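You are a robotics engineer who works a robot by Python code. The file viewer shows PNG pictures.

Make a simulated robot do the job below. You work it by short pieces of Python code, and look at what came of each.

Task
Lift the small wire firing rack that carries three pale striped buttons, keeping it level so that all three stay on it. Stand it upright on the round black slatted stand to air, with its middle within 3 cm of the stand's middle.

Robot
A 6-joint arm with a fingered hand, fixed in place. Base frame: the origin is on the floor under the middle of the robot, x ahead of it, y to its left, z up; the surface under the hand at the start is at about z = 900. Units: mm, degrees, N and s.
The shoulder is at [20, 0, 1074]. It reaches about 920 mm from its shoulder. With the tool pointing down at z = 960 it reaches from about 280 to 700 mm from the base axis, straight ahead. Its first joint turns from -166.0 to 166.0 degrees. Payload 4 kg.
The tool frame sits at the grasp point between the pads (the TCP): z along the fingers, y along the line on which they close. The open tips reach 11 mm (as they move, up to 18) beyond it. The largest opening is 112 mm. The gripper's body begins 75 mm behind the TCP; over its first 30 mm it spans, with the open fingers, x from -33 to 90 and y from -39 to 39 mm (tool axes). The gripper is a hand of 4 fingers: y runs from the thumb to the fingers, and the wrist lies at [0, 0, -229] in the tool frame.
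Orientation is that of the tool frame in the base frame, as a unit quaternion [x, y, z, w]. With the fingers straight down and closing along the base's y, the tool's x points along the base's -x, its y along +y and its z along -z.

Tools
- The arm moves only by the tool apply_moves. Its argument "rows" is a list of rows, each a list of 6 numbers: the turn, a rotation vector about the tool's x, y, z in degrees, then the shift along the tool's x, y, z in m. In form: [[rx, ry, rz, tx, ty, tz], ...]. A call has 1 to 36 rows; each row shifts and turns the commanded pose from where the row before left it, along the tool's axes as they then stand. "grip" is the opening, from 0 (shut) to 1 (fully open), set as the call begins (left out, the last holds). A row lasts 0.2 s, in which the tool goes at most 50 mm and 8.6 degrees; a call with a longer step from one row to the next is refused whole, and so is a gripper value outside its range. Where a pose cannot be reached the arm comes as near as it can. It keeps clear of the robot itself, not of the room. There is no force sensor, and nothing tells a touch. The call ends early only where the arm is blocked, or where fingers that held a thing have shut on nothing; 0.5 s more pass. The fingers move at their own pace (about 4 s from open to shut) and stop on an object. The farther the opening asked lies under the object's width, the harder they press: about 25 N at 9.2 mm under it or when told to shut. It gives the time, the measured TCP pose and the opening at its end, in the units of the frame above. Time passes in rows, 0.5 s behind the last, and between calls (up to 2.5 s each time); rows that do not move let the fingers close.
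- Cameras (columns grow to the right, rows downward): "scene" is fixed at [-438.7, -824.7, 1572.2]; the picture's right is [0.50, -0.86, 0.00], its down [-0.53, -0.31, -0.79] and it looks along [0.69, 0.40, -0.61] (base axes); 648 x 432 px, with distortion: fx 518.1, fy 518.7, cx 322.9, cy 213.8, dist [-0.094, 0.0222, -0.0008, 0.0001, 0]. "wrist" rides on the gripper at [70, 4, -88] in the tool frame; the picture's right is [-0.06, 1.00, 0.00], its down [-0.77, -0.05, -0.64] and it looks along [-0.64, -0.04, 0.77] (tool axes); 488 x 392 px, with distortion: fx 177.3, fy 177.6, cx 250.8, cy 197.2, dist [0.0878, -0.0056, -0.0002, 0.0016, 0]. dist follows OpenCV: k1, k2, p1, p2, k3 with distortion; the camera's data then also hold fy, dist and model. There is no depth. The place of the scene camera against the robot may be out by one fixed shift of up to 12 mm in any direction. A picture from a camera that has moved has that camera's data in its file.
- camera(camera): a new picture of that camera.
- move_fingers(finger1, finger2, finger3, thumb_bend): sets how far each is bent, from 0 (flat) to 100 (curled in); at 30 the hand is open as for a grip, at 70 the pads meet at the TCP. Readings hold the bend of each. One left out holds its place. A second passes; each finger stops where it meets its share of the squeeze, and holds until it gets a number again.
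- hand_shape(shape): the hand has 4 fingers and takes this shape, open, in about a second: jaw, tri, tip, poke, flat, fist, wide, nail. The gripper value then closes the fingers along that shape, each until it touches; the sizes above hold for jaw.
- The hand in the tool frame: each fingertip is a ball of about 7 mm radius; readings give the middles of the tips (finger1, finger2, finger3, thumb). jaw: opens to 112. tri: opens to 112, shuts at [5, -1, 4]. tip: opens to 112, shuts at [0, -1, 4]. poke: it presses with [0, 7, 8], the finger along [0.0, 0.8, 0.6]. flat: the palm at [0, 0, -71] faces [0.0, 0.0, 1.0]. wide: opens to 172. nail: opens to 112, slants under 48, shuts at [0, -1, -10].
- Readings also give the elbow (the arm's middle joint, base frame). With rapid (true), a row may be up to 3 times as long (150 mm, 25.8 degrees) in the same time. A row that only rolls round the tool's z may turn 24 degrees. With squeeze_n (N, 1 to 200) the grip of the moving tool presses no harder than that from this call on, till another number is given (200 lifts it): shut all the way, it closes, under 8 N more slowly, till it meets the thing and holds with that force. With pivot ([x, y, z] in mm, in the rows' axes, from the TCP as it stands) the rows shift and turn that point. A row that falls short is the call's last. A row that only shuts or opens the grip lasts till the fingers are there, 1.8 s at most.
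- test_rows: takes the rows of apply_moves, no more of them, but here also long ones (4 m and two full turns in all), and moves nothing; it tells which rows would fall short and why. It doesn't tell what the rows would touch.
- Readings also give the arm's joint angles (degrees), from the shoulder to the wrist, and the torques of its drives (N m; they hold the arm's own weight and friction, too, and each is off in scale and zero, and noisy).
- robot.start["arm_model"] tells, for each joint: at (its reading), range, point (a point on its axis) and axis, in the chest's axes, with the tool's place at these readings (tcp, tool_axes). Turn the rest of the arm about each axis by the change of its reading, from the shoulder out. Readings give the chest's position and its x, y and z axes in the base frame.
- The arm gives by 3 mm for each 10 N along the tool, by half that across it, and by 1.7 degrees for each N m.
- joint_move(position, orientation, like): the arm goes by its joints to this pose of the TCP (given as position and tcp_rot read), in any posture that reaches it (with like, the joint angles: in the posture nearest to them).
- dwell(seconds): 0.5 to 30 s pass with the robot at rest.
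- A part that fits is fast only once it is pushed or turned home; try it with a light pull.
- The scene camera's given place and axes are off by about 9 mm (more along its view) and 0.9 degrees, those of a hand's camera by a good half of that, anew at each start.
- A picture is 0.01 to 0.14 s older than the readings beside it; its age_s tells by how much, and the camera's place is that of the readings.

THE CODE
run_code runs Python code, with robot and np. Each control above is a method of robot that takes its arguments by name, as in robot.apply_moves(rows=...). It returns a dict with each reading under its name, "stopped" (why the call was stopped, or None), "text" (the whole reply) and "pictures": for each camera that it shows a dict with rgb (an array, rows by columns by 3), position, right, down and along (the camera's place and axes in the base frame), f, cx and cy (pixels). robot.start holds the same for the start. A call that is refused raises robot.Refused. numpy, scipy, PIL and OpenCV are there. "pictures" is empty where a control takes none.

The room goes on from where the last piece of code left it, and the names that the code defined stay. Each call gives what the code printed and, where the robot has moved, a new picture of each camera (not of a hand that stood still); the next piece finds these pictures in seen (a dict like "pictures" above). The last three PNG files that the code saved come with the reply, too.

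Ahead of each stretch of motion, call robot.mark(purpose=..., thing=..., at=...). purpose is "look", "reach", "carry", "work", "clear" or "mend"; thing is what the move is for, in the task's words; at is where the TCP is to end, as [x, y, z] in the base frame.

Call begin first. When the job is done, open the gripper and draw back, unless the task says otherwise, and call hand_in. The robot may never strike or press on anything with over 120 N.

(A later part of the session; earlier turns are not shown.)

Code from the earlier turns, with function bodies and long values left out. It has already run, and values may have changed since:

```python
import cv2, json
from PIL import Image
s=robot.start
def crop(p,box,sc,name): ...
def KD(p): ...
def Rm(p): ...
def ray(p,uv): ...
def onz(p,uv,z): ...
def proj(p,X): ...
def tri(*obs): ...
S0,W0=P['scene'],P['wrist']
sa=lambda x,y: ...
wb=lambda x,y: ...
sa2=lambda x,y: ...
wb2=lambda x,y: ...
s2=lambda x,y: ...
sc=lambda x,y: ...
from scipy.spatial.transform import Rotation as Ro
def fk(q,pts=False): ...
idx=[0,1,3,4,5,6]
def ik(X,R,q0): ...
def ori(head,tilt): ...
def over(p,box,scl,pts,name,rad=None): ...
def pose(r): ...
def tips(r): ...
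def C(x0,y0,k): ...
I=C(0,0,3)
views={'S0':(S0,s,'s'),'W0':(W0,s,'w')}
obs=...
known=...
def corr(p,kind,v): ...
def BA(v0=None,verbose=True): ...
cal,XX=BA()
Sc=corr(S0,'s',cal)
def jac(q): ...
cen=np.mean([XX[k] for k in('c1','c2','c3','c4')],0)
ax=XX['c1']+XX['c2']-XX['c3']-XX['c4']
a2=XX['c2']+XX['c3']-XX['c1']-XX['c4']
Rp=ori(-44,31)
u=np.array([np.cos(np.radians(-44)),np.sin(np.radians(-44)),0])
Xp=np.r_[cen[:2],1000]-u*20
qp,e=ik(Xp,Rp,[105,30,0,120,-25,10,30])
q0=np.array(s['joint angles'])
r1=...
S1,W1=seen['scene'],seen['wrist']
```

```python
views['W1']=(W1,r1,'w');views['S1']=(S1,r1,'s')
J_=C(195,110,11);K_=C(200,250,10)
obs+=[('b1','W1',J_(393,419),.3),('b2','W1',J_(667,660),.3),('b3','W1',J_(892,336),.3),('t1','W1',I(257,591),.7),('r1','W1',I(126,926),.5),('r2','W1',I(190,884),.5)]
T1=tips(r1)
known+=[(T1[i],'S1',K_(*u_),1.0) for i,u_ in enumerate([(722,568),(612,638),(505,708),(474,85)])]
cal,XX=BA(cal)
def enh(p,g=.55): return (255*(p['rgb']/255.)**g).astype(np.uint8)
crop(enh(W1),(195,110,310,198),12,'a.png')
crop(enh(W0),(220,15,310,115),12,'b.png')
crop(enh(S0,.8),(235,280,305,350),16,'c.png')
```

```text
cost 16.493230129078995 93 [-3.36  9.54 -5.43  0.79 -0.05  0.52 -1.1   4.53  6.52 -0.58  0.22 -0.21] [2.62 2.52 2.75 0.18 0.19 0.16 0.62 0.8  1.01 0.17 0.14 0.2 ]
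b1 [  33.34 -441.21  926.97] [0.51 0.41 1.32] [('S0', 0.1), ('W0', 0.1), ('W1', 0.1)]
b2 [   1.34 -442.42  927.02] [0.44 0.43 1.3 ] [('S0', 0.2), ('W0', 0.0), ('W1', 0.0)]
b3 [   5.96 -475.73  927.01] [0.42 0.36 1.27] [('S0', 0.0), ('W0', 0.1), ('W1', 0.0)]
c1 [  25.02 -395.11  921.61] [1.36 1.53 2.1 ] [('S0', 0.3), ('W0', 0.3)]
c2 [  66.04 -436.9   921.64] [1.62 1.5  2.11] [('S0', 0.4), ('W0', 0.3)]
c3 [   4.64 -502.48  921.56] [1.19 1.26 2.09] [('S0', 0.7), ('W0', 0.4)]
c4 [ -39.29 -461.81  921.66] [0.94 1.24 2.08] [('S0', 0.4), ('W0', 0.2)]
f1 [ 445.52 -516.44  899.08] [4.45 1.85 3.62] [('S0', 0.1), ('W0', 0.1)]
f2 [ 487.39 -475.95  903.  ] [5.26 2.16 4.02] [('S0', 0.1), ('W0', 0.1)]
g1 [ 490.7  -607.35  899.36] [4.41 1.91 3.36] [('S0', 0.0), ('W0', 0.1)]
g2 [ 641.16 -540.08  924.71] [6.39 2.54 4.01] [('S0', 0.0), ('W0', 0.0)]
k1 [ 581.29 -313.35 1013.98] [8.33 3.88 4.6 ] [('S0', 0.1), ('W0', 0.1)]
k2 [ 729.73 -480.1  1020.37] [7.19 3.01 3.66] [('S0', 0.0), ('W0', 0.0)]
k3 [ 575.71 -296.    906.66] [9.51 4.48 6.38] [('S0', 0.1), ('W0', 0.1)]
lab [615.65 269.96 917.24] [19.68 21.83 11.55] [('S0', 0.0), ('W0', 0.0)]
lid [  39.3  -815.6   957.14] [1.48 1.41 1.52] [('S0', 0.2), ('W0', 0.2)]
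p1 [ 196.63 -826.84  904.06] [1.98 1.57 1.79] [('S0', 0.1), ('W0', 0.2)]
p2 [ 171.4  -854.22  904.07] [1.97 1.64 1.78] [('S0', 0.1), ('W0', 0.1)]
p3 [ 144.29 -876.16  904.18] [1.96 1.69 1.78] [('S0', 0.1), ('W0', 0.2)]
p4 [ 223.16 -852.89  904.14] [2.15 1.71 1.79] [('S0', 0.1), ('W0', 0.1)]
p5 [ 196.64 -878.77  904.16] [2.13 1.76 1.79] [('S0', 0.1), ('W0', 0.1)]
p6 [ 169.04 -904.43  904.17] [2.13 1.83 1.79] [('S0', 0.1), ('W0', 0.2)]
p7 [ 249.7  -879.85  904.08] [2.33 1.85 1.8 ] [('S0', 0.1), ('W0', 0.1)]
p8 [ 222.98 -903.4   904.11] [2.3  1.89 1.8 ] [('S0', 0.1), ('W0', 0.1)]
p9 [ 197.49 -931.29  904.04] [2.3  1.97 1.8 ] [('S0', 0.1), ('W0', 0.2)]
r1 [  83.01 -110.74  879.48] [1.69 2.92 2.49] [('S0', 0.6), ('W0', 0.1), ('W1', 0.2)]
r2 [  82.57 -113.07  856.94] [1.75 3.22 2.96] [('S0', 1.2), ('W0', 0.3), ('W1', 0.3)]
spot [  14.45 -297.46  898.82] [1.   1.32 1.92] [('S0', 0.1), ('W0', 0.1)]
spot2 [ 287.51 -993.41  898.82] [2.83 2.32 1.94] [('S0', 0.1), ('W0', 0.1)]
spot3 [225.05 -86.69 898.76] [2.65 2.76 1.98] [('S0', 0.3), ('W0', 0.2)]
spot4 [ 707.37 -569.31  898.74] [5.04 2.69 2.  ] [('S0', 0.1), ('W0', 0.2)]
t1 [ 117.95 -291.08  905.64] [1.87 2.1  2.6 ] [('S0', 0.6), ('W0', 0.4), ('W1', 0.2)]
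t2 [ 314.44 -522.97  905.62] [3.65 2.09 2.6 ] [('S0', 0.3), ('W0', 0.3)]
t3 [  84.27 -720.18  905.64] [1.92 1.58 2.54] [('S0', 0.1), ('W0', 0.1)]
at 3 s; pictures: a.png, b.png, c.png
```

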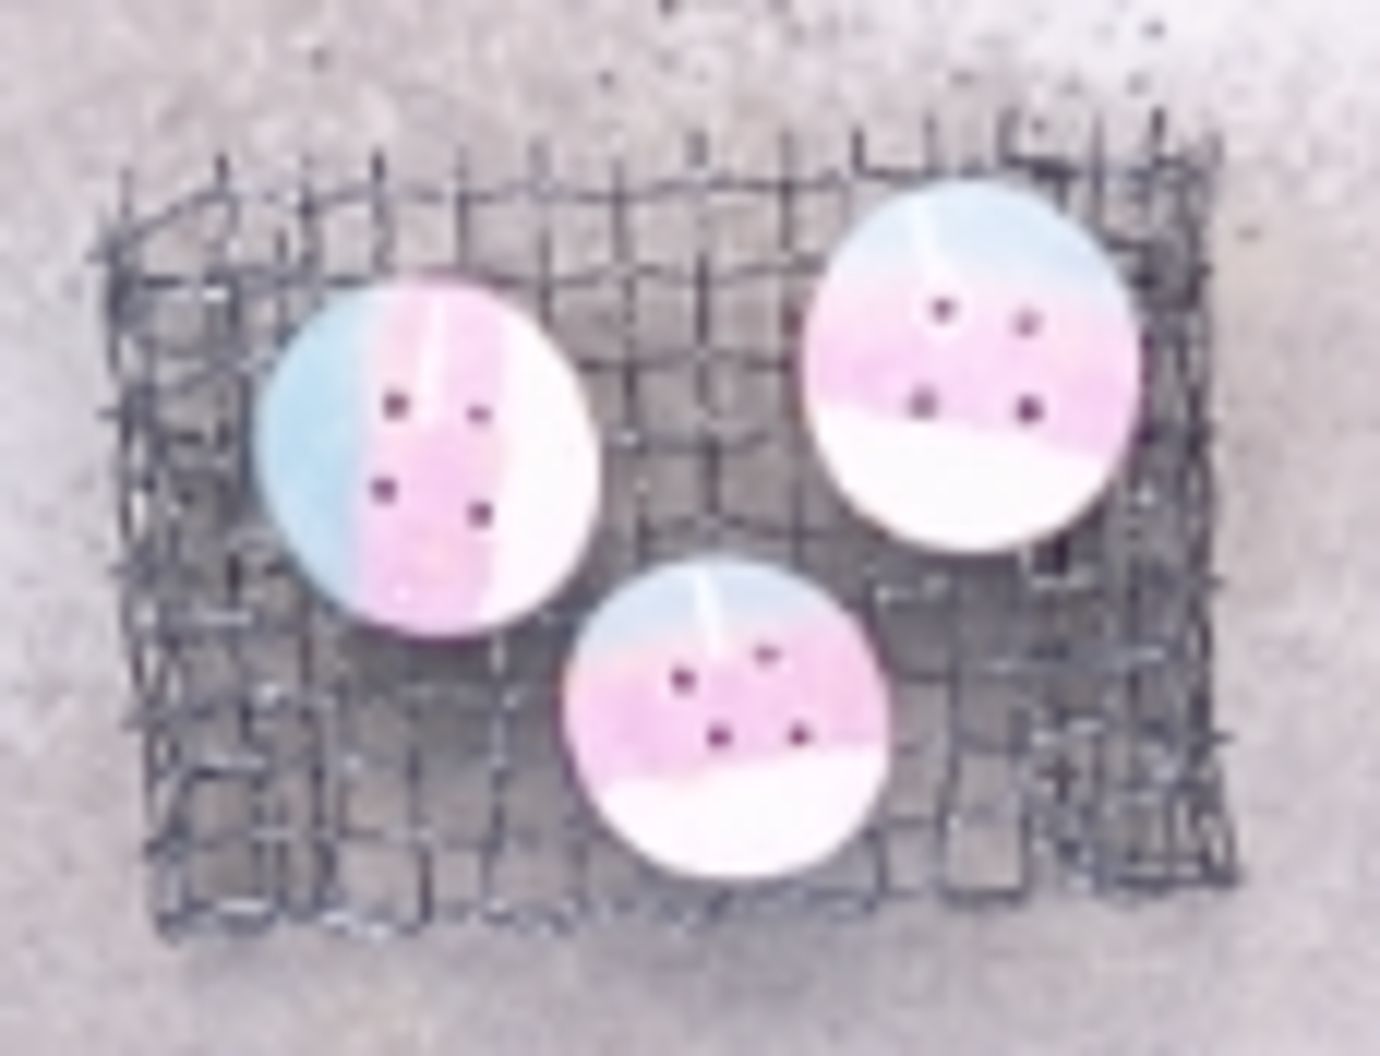

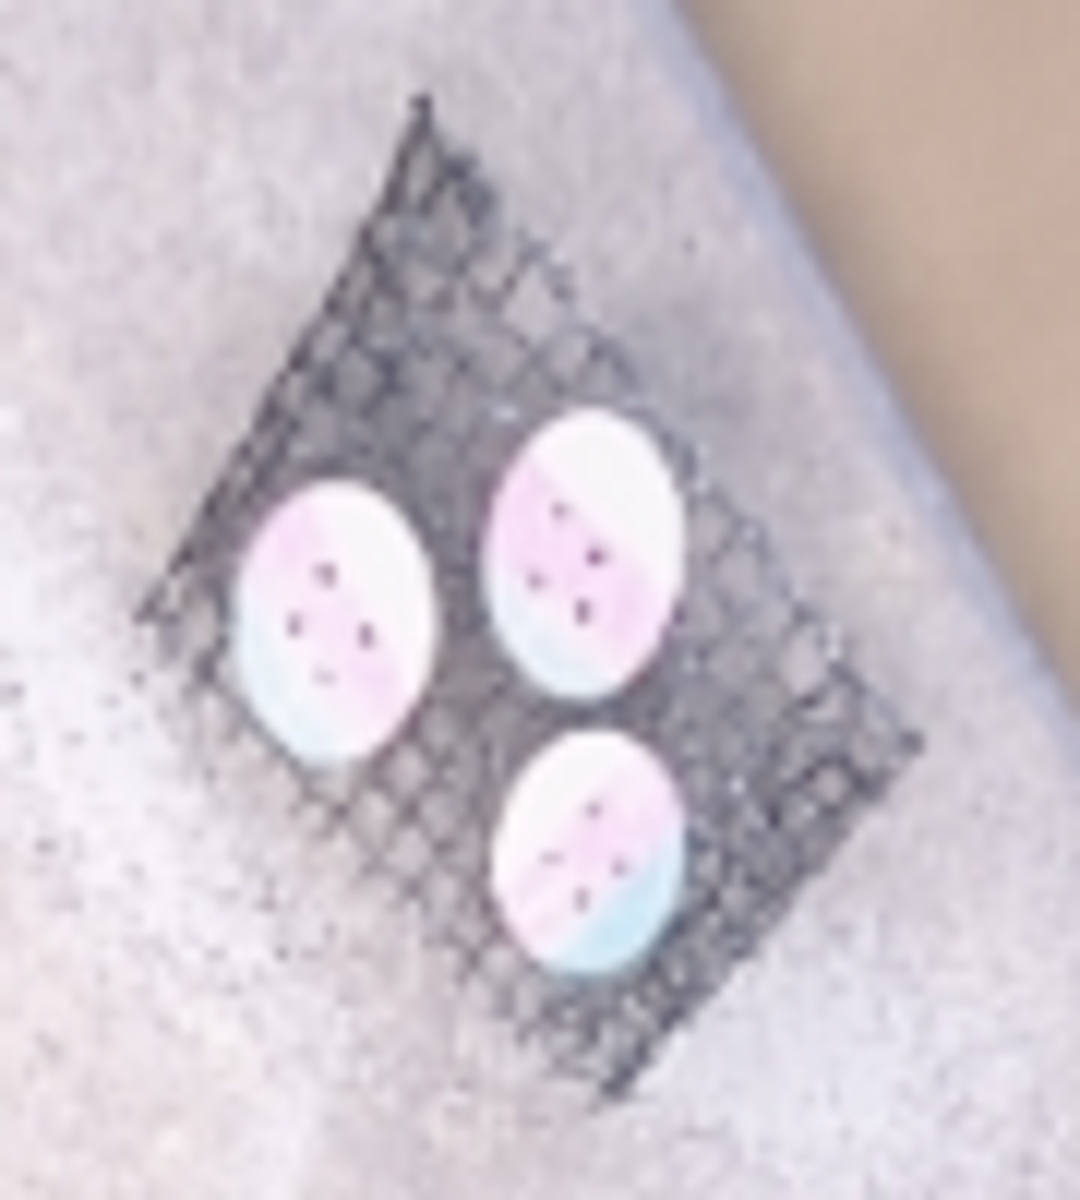

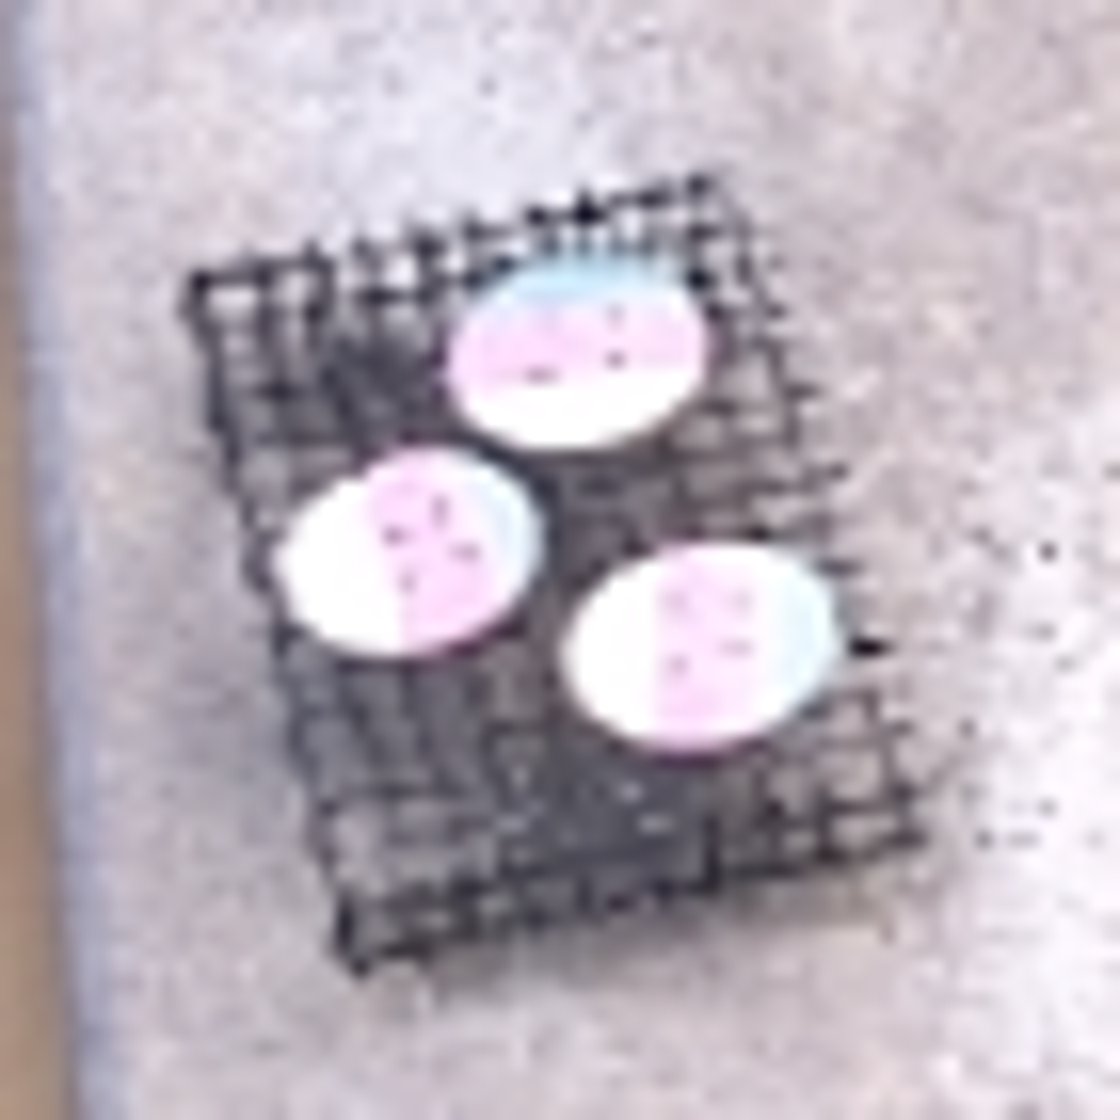

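```python
cen=np.mean([XX[k] for k in('c1','c2','c3','c4')],0);print(cen)
v_=np.array([u[1],-u[0],0])  # tool y direction (thumb to fingers)
def rect(vn,z,c=None,hw=62,hh=42,k=5,g=.7):
    p,r,kd=views[vn];q=corr(p,kd,cal);c=cen if c is None else c
    a,b=np.meshgrid(np.arange(-hw,hw,1/k),np.arange(hh,-hh,-1/k))
    X=np.r_[c[:2],z]+a[...,None]*v_+b[...,None]*u
    uv=proj(q,X.reshape(-1,3)).reshape(a.shape+(2,)).astype(np.float32)
    im=cv2.remap(enh(p,g),uv[...,0],uv[...,1],cv2.INTER_CUBIC)
    for t in range(-(hw//10)*10,hw,10):
        cv2.line(im,(int((t+hw)*k),0),(int((t+hw)*k),14 if t else 28),(255,0,0),1)
    for t in range(-(hh//10)*10,hh,10):
        cv2.line(im,(0,int((hh-t)*k)),(14 if t else 28,int((hh-t)*k)),(255,0,0),1)
    cv2.putText(im,f'{vn} {z}',(20,im.shape[0]-8),0,.5,(255,0,0))
    return im
Image.fromarray(np.vstack([np.hstack([rect(vn,z) for z in (925,907)]) for vn in('W1','W0','S0')])).save('a.png')
# tile height from texture correlation
for z in range(901,913):
    o=[]
    for pair in(('W1','W0'),('W1','S0')):
        a,b=[cv2.cvtColor(rect(vn,z,cen+u*80,70,40,1,1)[30:-20,30:],cv2.COLOR_RGB2GRAY).astype(np.float32) for vn in pair]
        a,b=[cv2.GaussianBlur(x,(0,0),1)-cv2.GaussianBlur(x,(0,0),4) for x in(a,b)]
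        o.append(np.corrcoef(a.ravel(),b.ravel())[0,1])
    print(z,np.array(o))
```

```text
[  14.1  -449.08  921.62]
901 [ 0.73 -0.  ]
902 [0.79 0.02]
903 [0.83 0.06]
904 [0.86 0.15]
905 [0.88 0.32]
906 [0.89 0.59]
907 [0.88 0.84]
908 [0.85 0.91]
909 [0.81 0.76]
910 [0.75 0.48]
911 [0.69 0.24]
912 [0.61 0.09]
at 3 s; pictures: a.png
```

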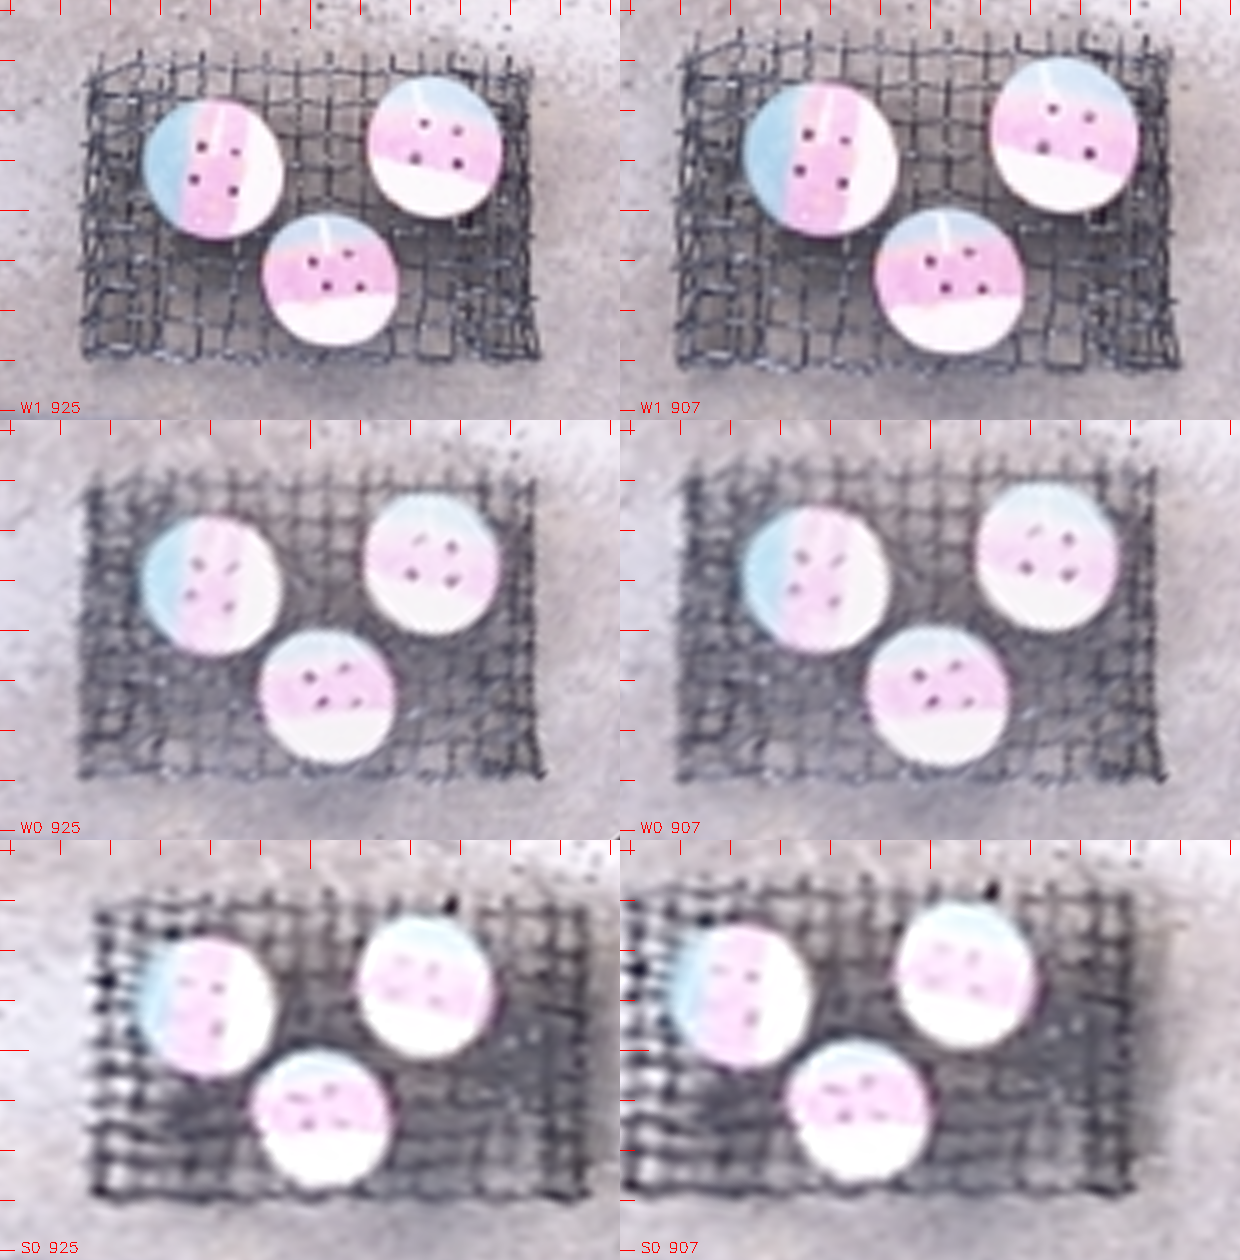

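```python
for z in (914,917,920): print(onz(corr(S0,'s',cal),sc(470,355),z))
cs=np.array([380,-728,0.])
Image.fromarray(np.vstack([np.hstack([rect(vn,z,cs,110,110,2,.6) for z in (912,917,922)]) for vn in('W0','S0')])).save('a.png')
```

```text
[ 384.71 -727.75  914.  ]
[ 380.88 -728.21  917.  ]
[ 377.06 -728.66  920.  ]
at 3 s; pictures: a.png
```

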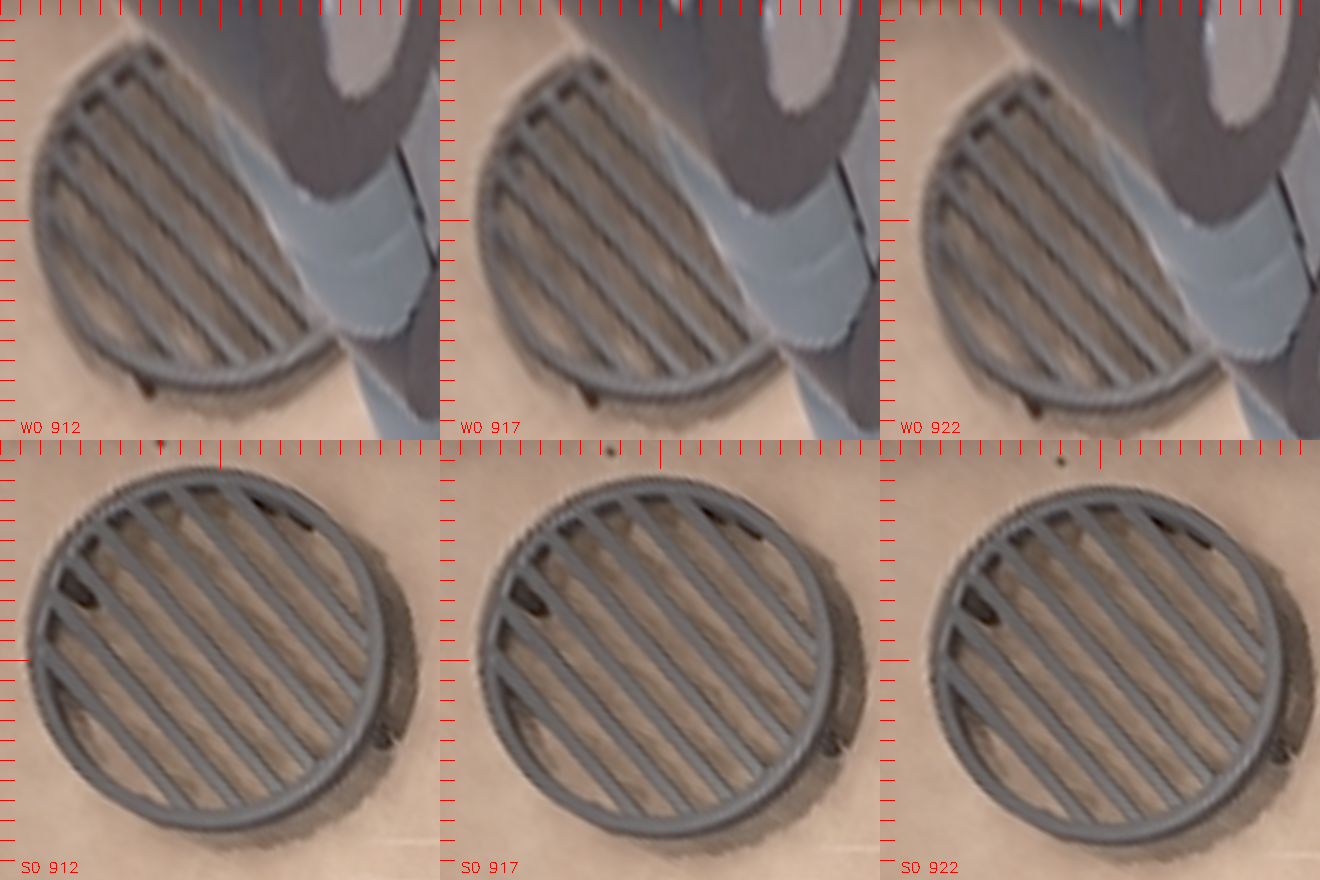

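```python
def rows_of(poses,start):
    X,R=start;rows=[]
    for X2,R2 in poses:
        rows.append(np.r_[np.degrees(Ro.from_matrix(R.T@R2).as_rotvec()),R.T@(X2-X)/1000].tolist());X,R=X2,R2
    return rows
def interp(a,b,t):
    return a[0]+(b[0]-a[0])*t, a[1]@Ro.from_rotvec(Ro.from_matrix(a[1].T@b[1]).as_rotvec()*t).as_matrix()
cmd=(Xp.round(1),Rp)
hd=np.degrees(np.arctan2(-728,360));er=np.array([np.cos(np.radians(hd)),np.sin(np.radians(hd)),0])
for tilt in(31,32):
  for rad in (795,800,805,810):
    g=(np.array([20,0,950])+er*rad,ori(hd,tilt))
    ps=[interp(cmd,g,t) for t in np.linspace(0,1,21)[1:]]+[(g[0]-[0,0,18],g[1])]
    print(tilt,rad,robot.test_rows(rows=rows_of(ps,cmd))['text'][:300],ik(*g,[64,70,0,40,0,40,90])[0])
```

```text
31 795 every row is in reach
fingertips at the last pose, as now bent (base frame): [[325.0, -757.0, 937.0], [318.0, -742.0, 928.0], [311.0, -728.0, 918.0], [430.0, -685.0, 929.0]] [63.69 68.66  0.   35.    0.   45.35 90.  ]
31 800 every row is in reach
fingertips at the last pose, as now bent (base frame): [[327.0, -762.0, 937.0], [320.0, -747.0, 928.0], [313.0, -732.0, 918.0], [433.0, -690.0, 929.0]] [63.69 70.79  0.   30.21  0.   48.   90.  ]
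31 805 every row is in reach
fingertips at the last pose, as now bent (base frame): [[330.0, -766.0, 938.0], [323.0, -751.0, 928.0], [315.0, -737.0, 918.0], [435.0, -694.0, 929.0]] [63.69 73.75  0.   23.53  0.   51.72 90.  ]
31 810 every row is in reach
fingertips at the last pose, as now bent (base frame): [[332.0, -770.0, 938.0], [325.0, -756.0, 928.0], [318.0, -741.0, 918.0], [437.0, -699.0, 929.0]] [63.69 78.63  0.   12.52  0.   57.68 90.  ]
32 795 every row is in reach
fingertips at the last pose, as now bent (base frame): [[325.0, -757.0, 938.0], [318.0, -742.0, 928.0], [311.0, -728.0, 918.0], [431.0, -685.0, 929.0]] [63.69 67.54  0.   37.91  0.   42.55 90.  ]
32 800 every row is in reach
fingertips at the last pose, as now bent (base frame): [[327.0, -761.0, 938.0], [320.0, -747.0, 928.0], [313.0, -733.0, 918.0], [433.0, -690.0, 930.0]] [63.69 69.38  0.   33.78  0.   44.84 90.  ]
32 805 every row is in reach
fingertips at the last pose, as now bent (base frame): [[330.0, -766.0, 938.0], [323.0, -751.0, 928.0], [316.0, -737.0, 918.0], [435.0, -694.0, 930.0]] [63.69 71.66  0.   28.64  0.   47.7  90.  ]
32 810 every row is in reach
fingertips at the last pose, as now bent (base frame): [[332.0, -770.0, 938.0], [325.0, -756.0, 928.0], [318.0, -741.0, 918.0], [437.0, -699.0, 930.0]] [63.69 75.14  0.   20.78  0.   52.08 90.  ]
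at 3 s; pictures: scene, wrist
```

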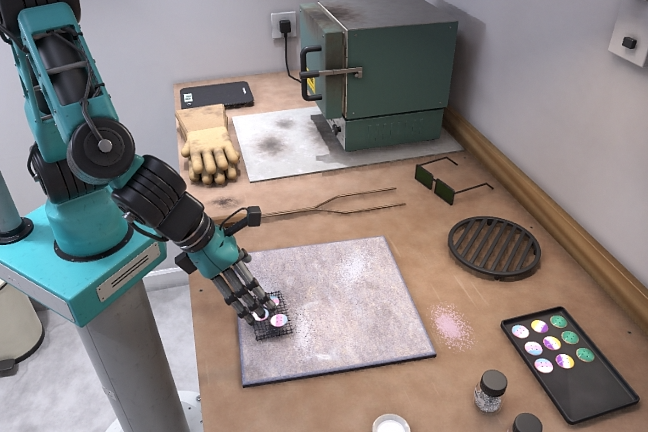

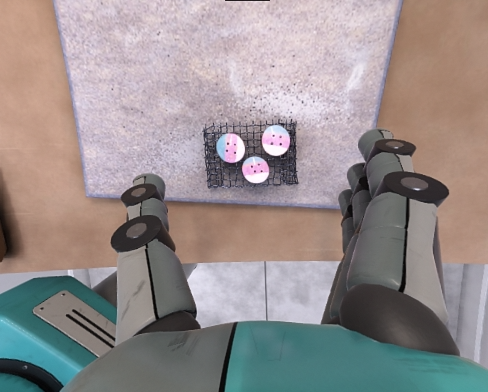

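```python
Xg=np.r_[cen[:2],923.5]-u*.5
robot.mark(purpose="reach",thing="small wire firing rack",at=Xg.round(1).tolist())
rs=robot.hand_shape(shape='tri');print(rs['text'])
def ease(n):
    t=np.linspace(0,1,n+1)[1:];return t*t*(3-2*t)
def goto(g,n,**k):
    global cmd
    r=robot.apply_moves(rows=rows_of([interp(cmd,g,t) for t in ease(n)],cmd),**k);cmd=g;print(r['text']);return r
r2=goto((Xg+[0,0,17],Rp),6,grip=.95)
print(cmd[0],tips(r2))
```

```text
t: 4.0
position: [-4.1, -437.6, 999.4]
tcp_rot: [0.893, -0.362, 0.248, 0.098]
opening: 112.1
shape: tri
bend: [30.0, 30.0, 4.0, 29.0]
fingertips: [[18.8, 62.4, 5.0], [-0.2, 61.3, 5.4], [-19.0, 84.2, -9.0], [0.2, -64.2, 3.1]]
joint angles: [113.0, 22.0, 0.0, 125.1, -30.4, 18.2, 34.6]
joint torques: [-0.85, -15.31, -0.84, -5.22, -0.56, -0.33, 0.02]
elbow: [-47.3, -165.5, 1421.0]
chest position: [0.3, 0.6, 1074.8]
chest axes: [[1.0, 0.0, 0.0], [0.0, 1.0, 0.0], [0.0, 0.0, 1.0]]
t: 5.7
position: [14.3, -448.4, 940.1]
tcp_rot: [0.893, -0.362, 0.248, 0.098]
opening: 105.3
shape: tri
bend: [32.0, 32.0, 6.0, 33.0]
fingertips: [[19.4, 60.4, 3.6], [0.7, 59.6, 3.7], [-19.1, 81.3, -6.8], [0.2, -60.1, 2.5]]
joint angles: [109.5, 30.3, 0.0, 126.7, -28.2, 8.0, 32.4]
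joint torques: [-0.87, -17.18, -0.85, -3.75, -0.55, -0.4, -0.03]
elbow: [-54.1, -217.7, 1389.0]
joints allow a turn about the tool's z of: [140.0, -200.0]
chest position: [0.3, 0.6, 1074.8]
chest axes: [[1.0, 0.0, 0.0], [0.0, 1.0, 0.0], [0.0, 0.0, 1.0]]
[  13.75 -448.73  940.5 ] [[ -14.44 -504.68  946.71]
 [ -25.34 -492.96  937.02]
 [ -56.51 -492.98  935.75]
 [  57.15 -406.22  938.33]]
at 6 s; pictures: scene, wrist
```

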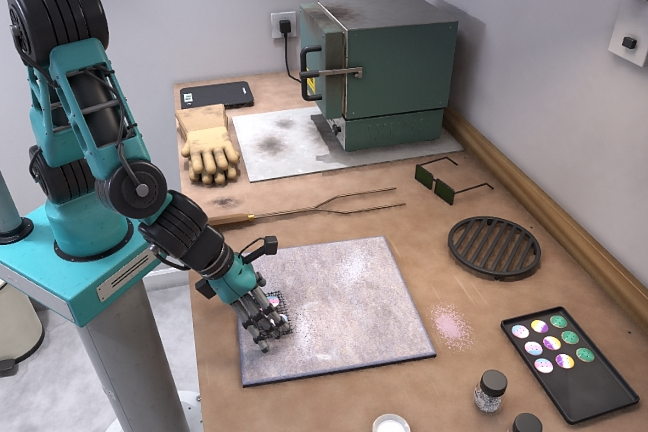

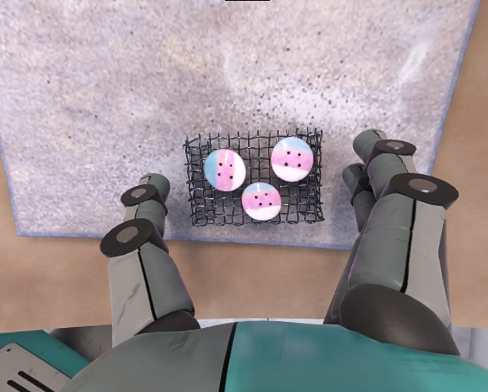

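```python
S2,W2=seen['scene'],seen['wrist']
views['W2']=(W2,r2,'w');views['S2']=(S2,r2,'s')
crop(enh(W2,.7),(175,120,335,235),9,'a.png')
over(corr(S2,'s',cal),(215,265,315,365),10,tips(r2),'b.png',7)
over(corr(W2,'w',cal),(90,100,470,290),4,tips(r2),'c.png',7)
```

```text
at 6 s; pictures: a.png, b.png, c.png
```

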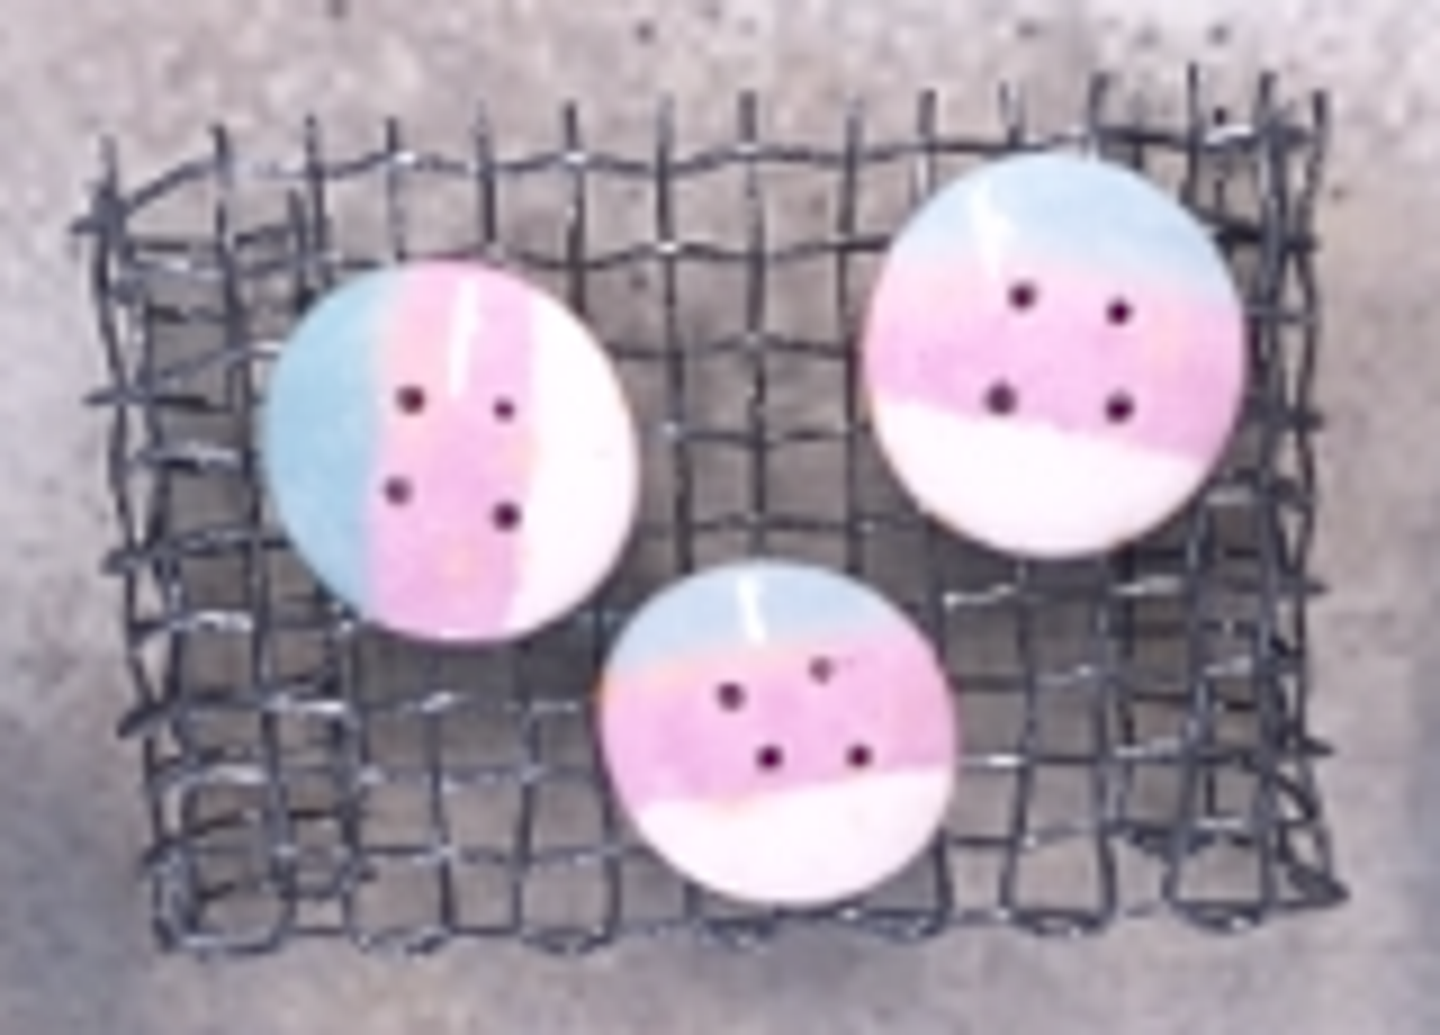

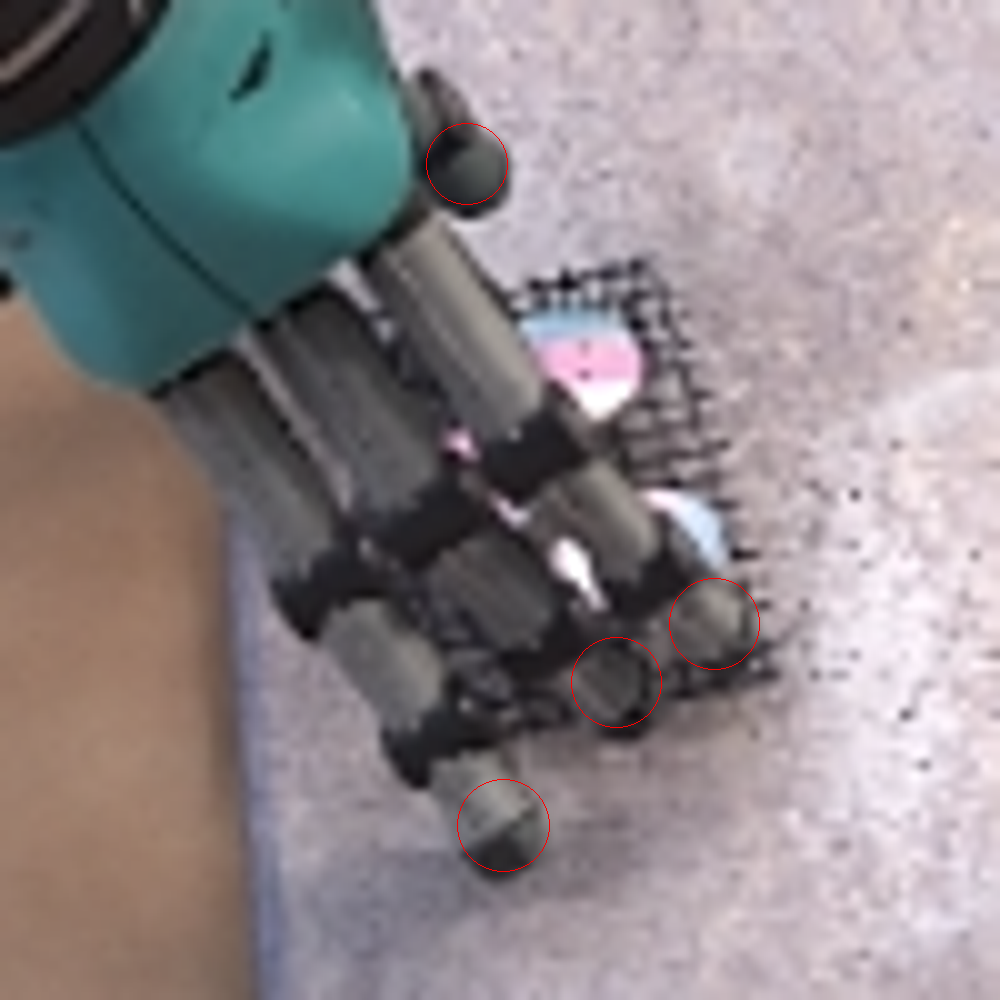

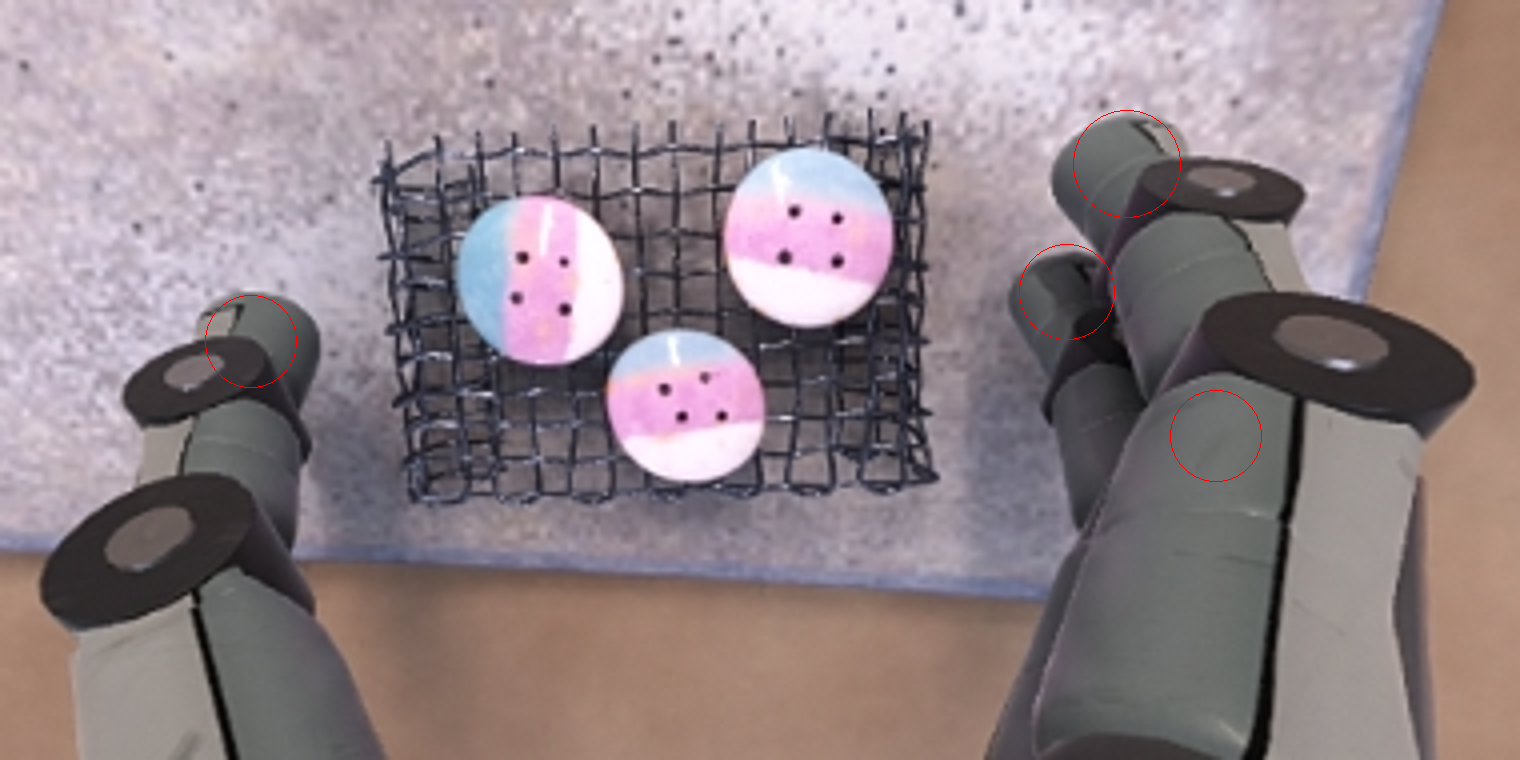

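```python
L_=C(175,120,9);M_=C(215,265,10)
obs+=[('b1','W2',L_(449,453),.5),('b2','W2',L_(779,734),.5),('b3','W2',L_(1056,357),.5)]
h1=[(363,371),(439,379),(351,448),(440,470),(626,623),(702,600),(659,675),(732,673),(864,282),(940,295),(846,370),(943,375)]
h2=[(410,400),(504,409),(398,491),(506,515),(730,695),(821,669),(769,757),(859,756),(1022,296),(1118,311),(1001,399),(1119,408)]
for i,(a,b) in enumerate(zip(h1,h2)): obs+=[('h%02d'%i,'W1',J_(*a),.35),('h%02d'%i,'W2',L_(*b),.35)]
T2=tips(r2)
known+=[(T2[i],'S2',M_(*u_),1.0) for i,u_ in enumerate([(718,632),(622,696),(502,838),(468,177)])]
cal,XX=BA(cal,False);print(cal)
for k in XX:
    if k[0] in 'bhts': print(k,XX[k])
for z in range(903,913):
    o=[]
    for pair in(('W2','W0'),('W2','W1'),('W2','S0'),('W1','S0')):
        a,b=[cv2.cvtColor(rect(vn,z,cen+u*60,70,50,1,1)[30:-20,30:],cv2.COLOR_RGB2GRAY).astype(np.float32) for vn in pair]
        a,b=[cv2.GaussianBlur(x,(0,0),1)-cv2.GaussianBlur(x,(0,0),4) for x in(a,b)]
        o.append(np.corrcoef(a.ravel(),b.ravel())[0,1])
    print(z,np.array(o))
print((T2-cen)@np.array([u,v_]).T)
Image.fromarray(np.vstack([np.hstack([rect(vn,z) for vn in('W2','W1')]) for z in (925,917,909)])).save('a.png')
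```

```text
[-4.44 11.29 -4.06  0.95  0.01  0.51 -1.33  3.92  5.93 -0.75  0.23 -0.15]
b1 [  33.4  -441.26  928.23]
b2 [   1.57 -442.49  928.21]
b3 [   6.11 -475.62  928.22]
h00 [  37.45 -442.48  930.99]
h01 [  32.27 -446.49  930.45]
h02 [  34.01 -437.03  930.6 ]
h03 [  27.28 -440.91  929.66]
h04 [   6.47 -442.4   929.74]
h05 [   2.93 -448.37  929.75]
h06 [   1.25 -441.06  930.11]
h07 [  -3.4  -445.64  930.47]
h08 [  10.91 -476.66  930.04]
h09 [   5.4  -480.26  930.26]
h10 [   7.05 -470.73  930.09]
h11 [   0.67 -475.78  930.43]
spot [  14.66 -298.15  900.67]
spot2 [ 286.41 -991.97  900.69]
spot3 [225.15 -87.61 900.65]
spot4 [ 707.64 -569.19  900.65]
t1 [ 117.79 -291.81  907.09]
t2 [ 314.36 -522.85  907.07]
t3 [  84.01 -719.44  907.08]
903 [0.7  0.78 0.29 0.21]
904 [0.72 0.82 0.27 0.25]
905 [0.73 0.83 0.28 0.31]
906 [0.74 0.84 0.35 0.42]
907 [0.74 0.85 0.51 0.56]
908 [0.73 0.86 0.68 0.7 ]
909 [0.71 0.87 0.75 0.75]
910 [0.69 0.89 0.66 0.69]
911 [0.64 0.9  0.5  0.56]
912 [0.6  0.9  0.35 0.43]
[[ 18.1   59.83]
 [  2.11  58.97]
 [-20.29  80.64]
 [  1.19 -60.73]]
at 6 s; pictures: a.png
```

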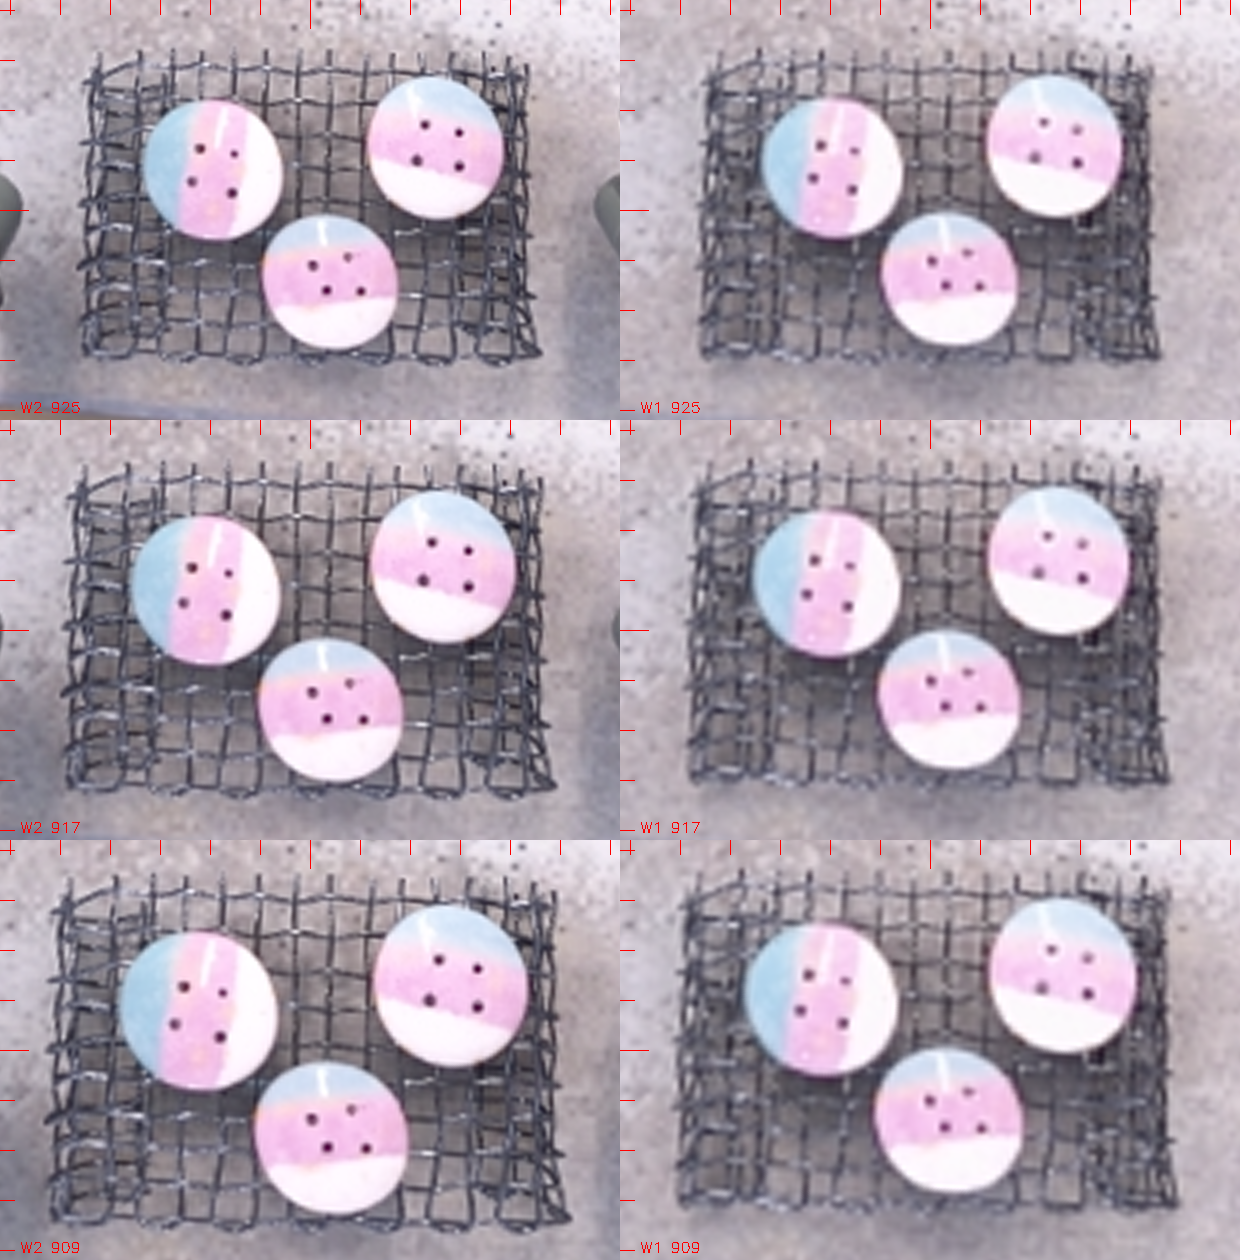

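```python
Xg=np.r_[cen[:2],920.4]+u*1.2+v_*.3
robot.mark(purpose="reach",thing="small wire firing rack",at=Xg.round(1).tolist())
r3a=goto((Xg,Rp),4)
r3=robot.apply_moves(rows=[[0]*6]*3,grip=.75,squeeze_n=14);print(r3['text'])
S3,W3=r3['pictures']['scene'],r3['pictures']['wrist']
views['W3']=(W3,r3,'w');views['S3']=(S3,r3,'s')
print(tips(r3a),tips(r3))
crop(enh(r3a['pictures']['wrist'],.8),(90,90,450,290),4,'a.png')
crop(enh(W3,.8),(90,90,450,290),4,'b.png')
crop(enh(S3,.8),(215,265,315,365),10,'c.png')
```

```text
t: 6.8
position: [15.0, -449.8, 918.8]
tcp_rot: [0.893, -0.362, 0.247, 0.099]
opening: 105.4
shape: tri
bend: [32.0, 32.0, 6.0, 32.0]
fingertips: [[19.4, 60.4, 3.6], [0.7, 59.6, 3.7], [-19.1, 81.3, -6.8], [0.2, -60.1, 2.5]]
joint angles: [109.1, 33.3, 0.0, 127.0, -27.9, 4.9, 31.1]
joint torques: [-0.5, -17.98, -0.59, -3.29, -0.46, -0.31, -0.04]
elbow: [-58.7, -232.1, 1378.2]
joints allow a turn about the tool's z of: [140.0, -200.0]
chest position: [0.3, 0.6, 1074.8]
chest axes: [[1.0, 0.0, 0.0], [0.0, 1.0, 0.0], [0.0, 0.0, 1.0]]
t: 8.7
position: [14.6, -451.5, 920.5]
tcp_rot: [0.893, -0.362, 0.246, 0.101]
opening: 85.7
shape: tri
bend: [40.0, 39.0, 12.0, 39.0]
fingertips: [[18.7, 47.9, 4.2], [0.4, 49.8, 4.4], [-19.2, 77.6, -4.3], [0.2, -53.3, 2.7]]
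joint angles: [109.2, 33.1, 0.0, 127.1, -27.8, 4.8, 31.0]
joint torques: [-1.0, -16.1, -0.64, -1.69, -0.37, 0.04, 0.06]
elbow: [-60.7, -230.5, 1383.4]
joints allow a turn about the tool's z of: [140.0, -200.0]
chest position: [0.3, 0.6, 1074.8]
chest axes: [[1.0, 0.0, 0.0], [0.0, 1.0, 0.0], [0.0, 0.0, 1.0]]
Traceback (most recent call last):
  File "code18", line 5, in <module>
    S3,W3=r3['pictures']['scene'],r3['pictures']['wrist']
          ~~~~~~~~~~~~~~^^^^^^^^^
KeyError: 'scene'
at 9 s; pictures: scene, wrist
```

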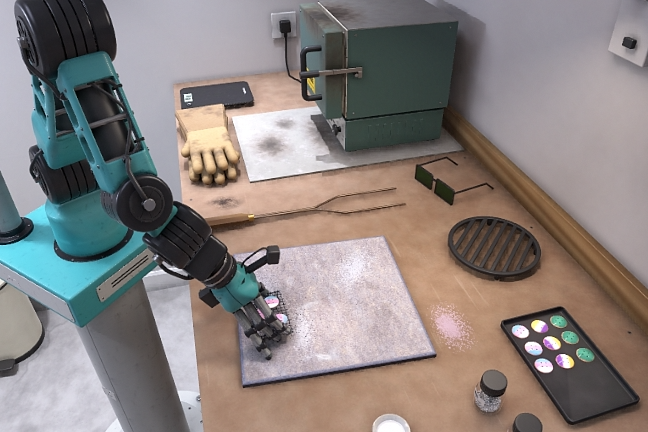

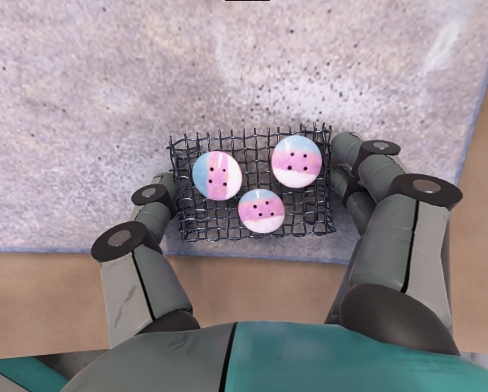

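```python
S3,W3=seen['scene'],seen['wrist']
views['W3']=(W3,r3,'w');views['S3']=(S3,r3,'s')
print(tips(r3a),tips(r3),(tips(r3)-cen)@np.array([u,v_]).T)
crop(enh(W3,.7),(130,105,390,265),6,'a.png')
crop(enh(S3,.8),(215,265,315,365),10,'b.png')
Image.fromarray(np.vstack([rect(vn,926,k=7) for vn in('W2','W3')])).save('c.png')
def wrench(ra,rb):
    J=jac(np.array(rb['joint angles']));J[:3]*=.3
    dt=(np.array(rb['joint torques'])-np.array(ra['joint torques']))[idx]
    return -np.linalg.lstsq(J[:3].T,dt,rcond=None)[0]
print(wrench(r3a,r3),wrench(r2,r3a))
```

```text
[[ -13.76 -506.06  925.54]
 [ -24.68 -494.33  915.86]
 [ -55.85 -494.34  914.67]
 [  57.87 -407.65  916.88]] [[  -5.71 -498.53  926.59]
 [ -18.24 -489.04  917.04]
 [ -52.88 -494.15  914.52]
 [  52.85 -414.36  918.16]] [[ 20.11  49.34]
 [  4.49  51.22]
 [-16.88  78.96]
 [  3.75 -51.89]]
[-1.3  -1.36  3.74] [ 0.9  -2.19 -2.42]
at 9 s; pictures: a.png, b.png, c.png
```

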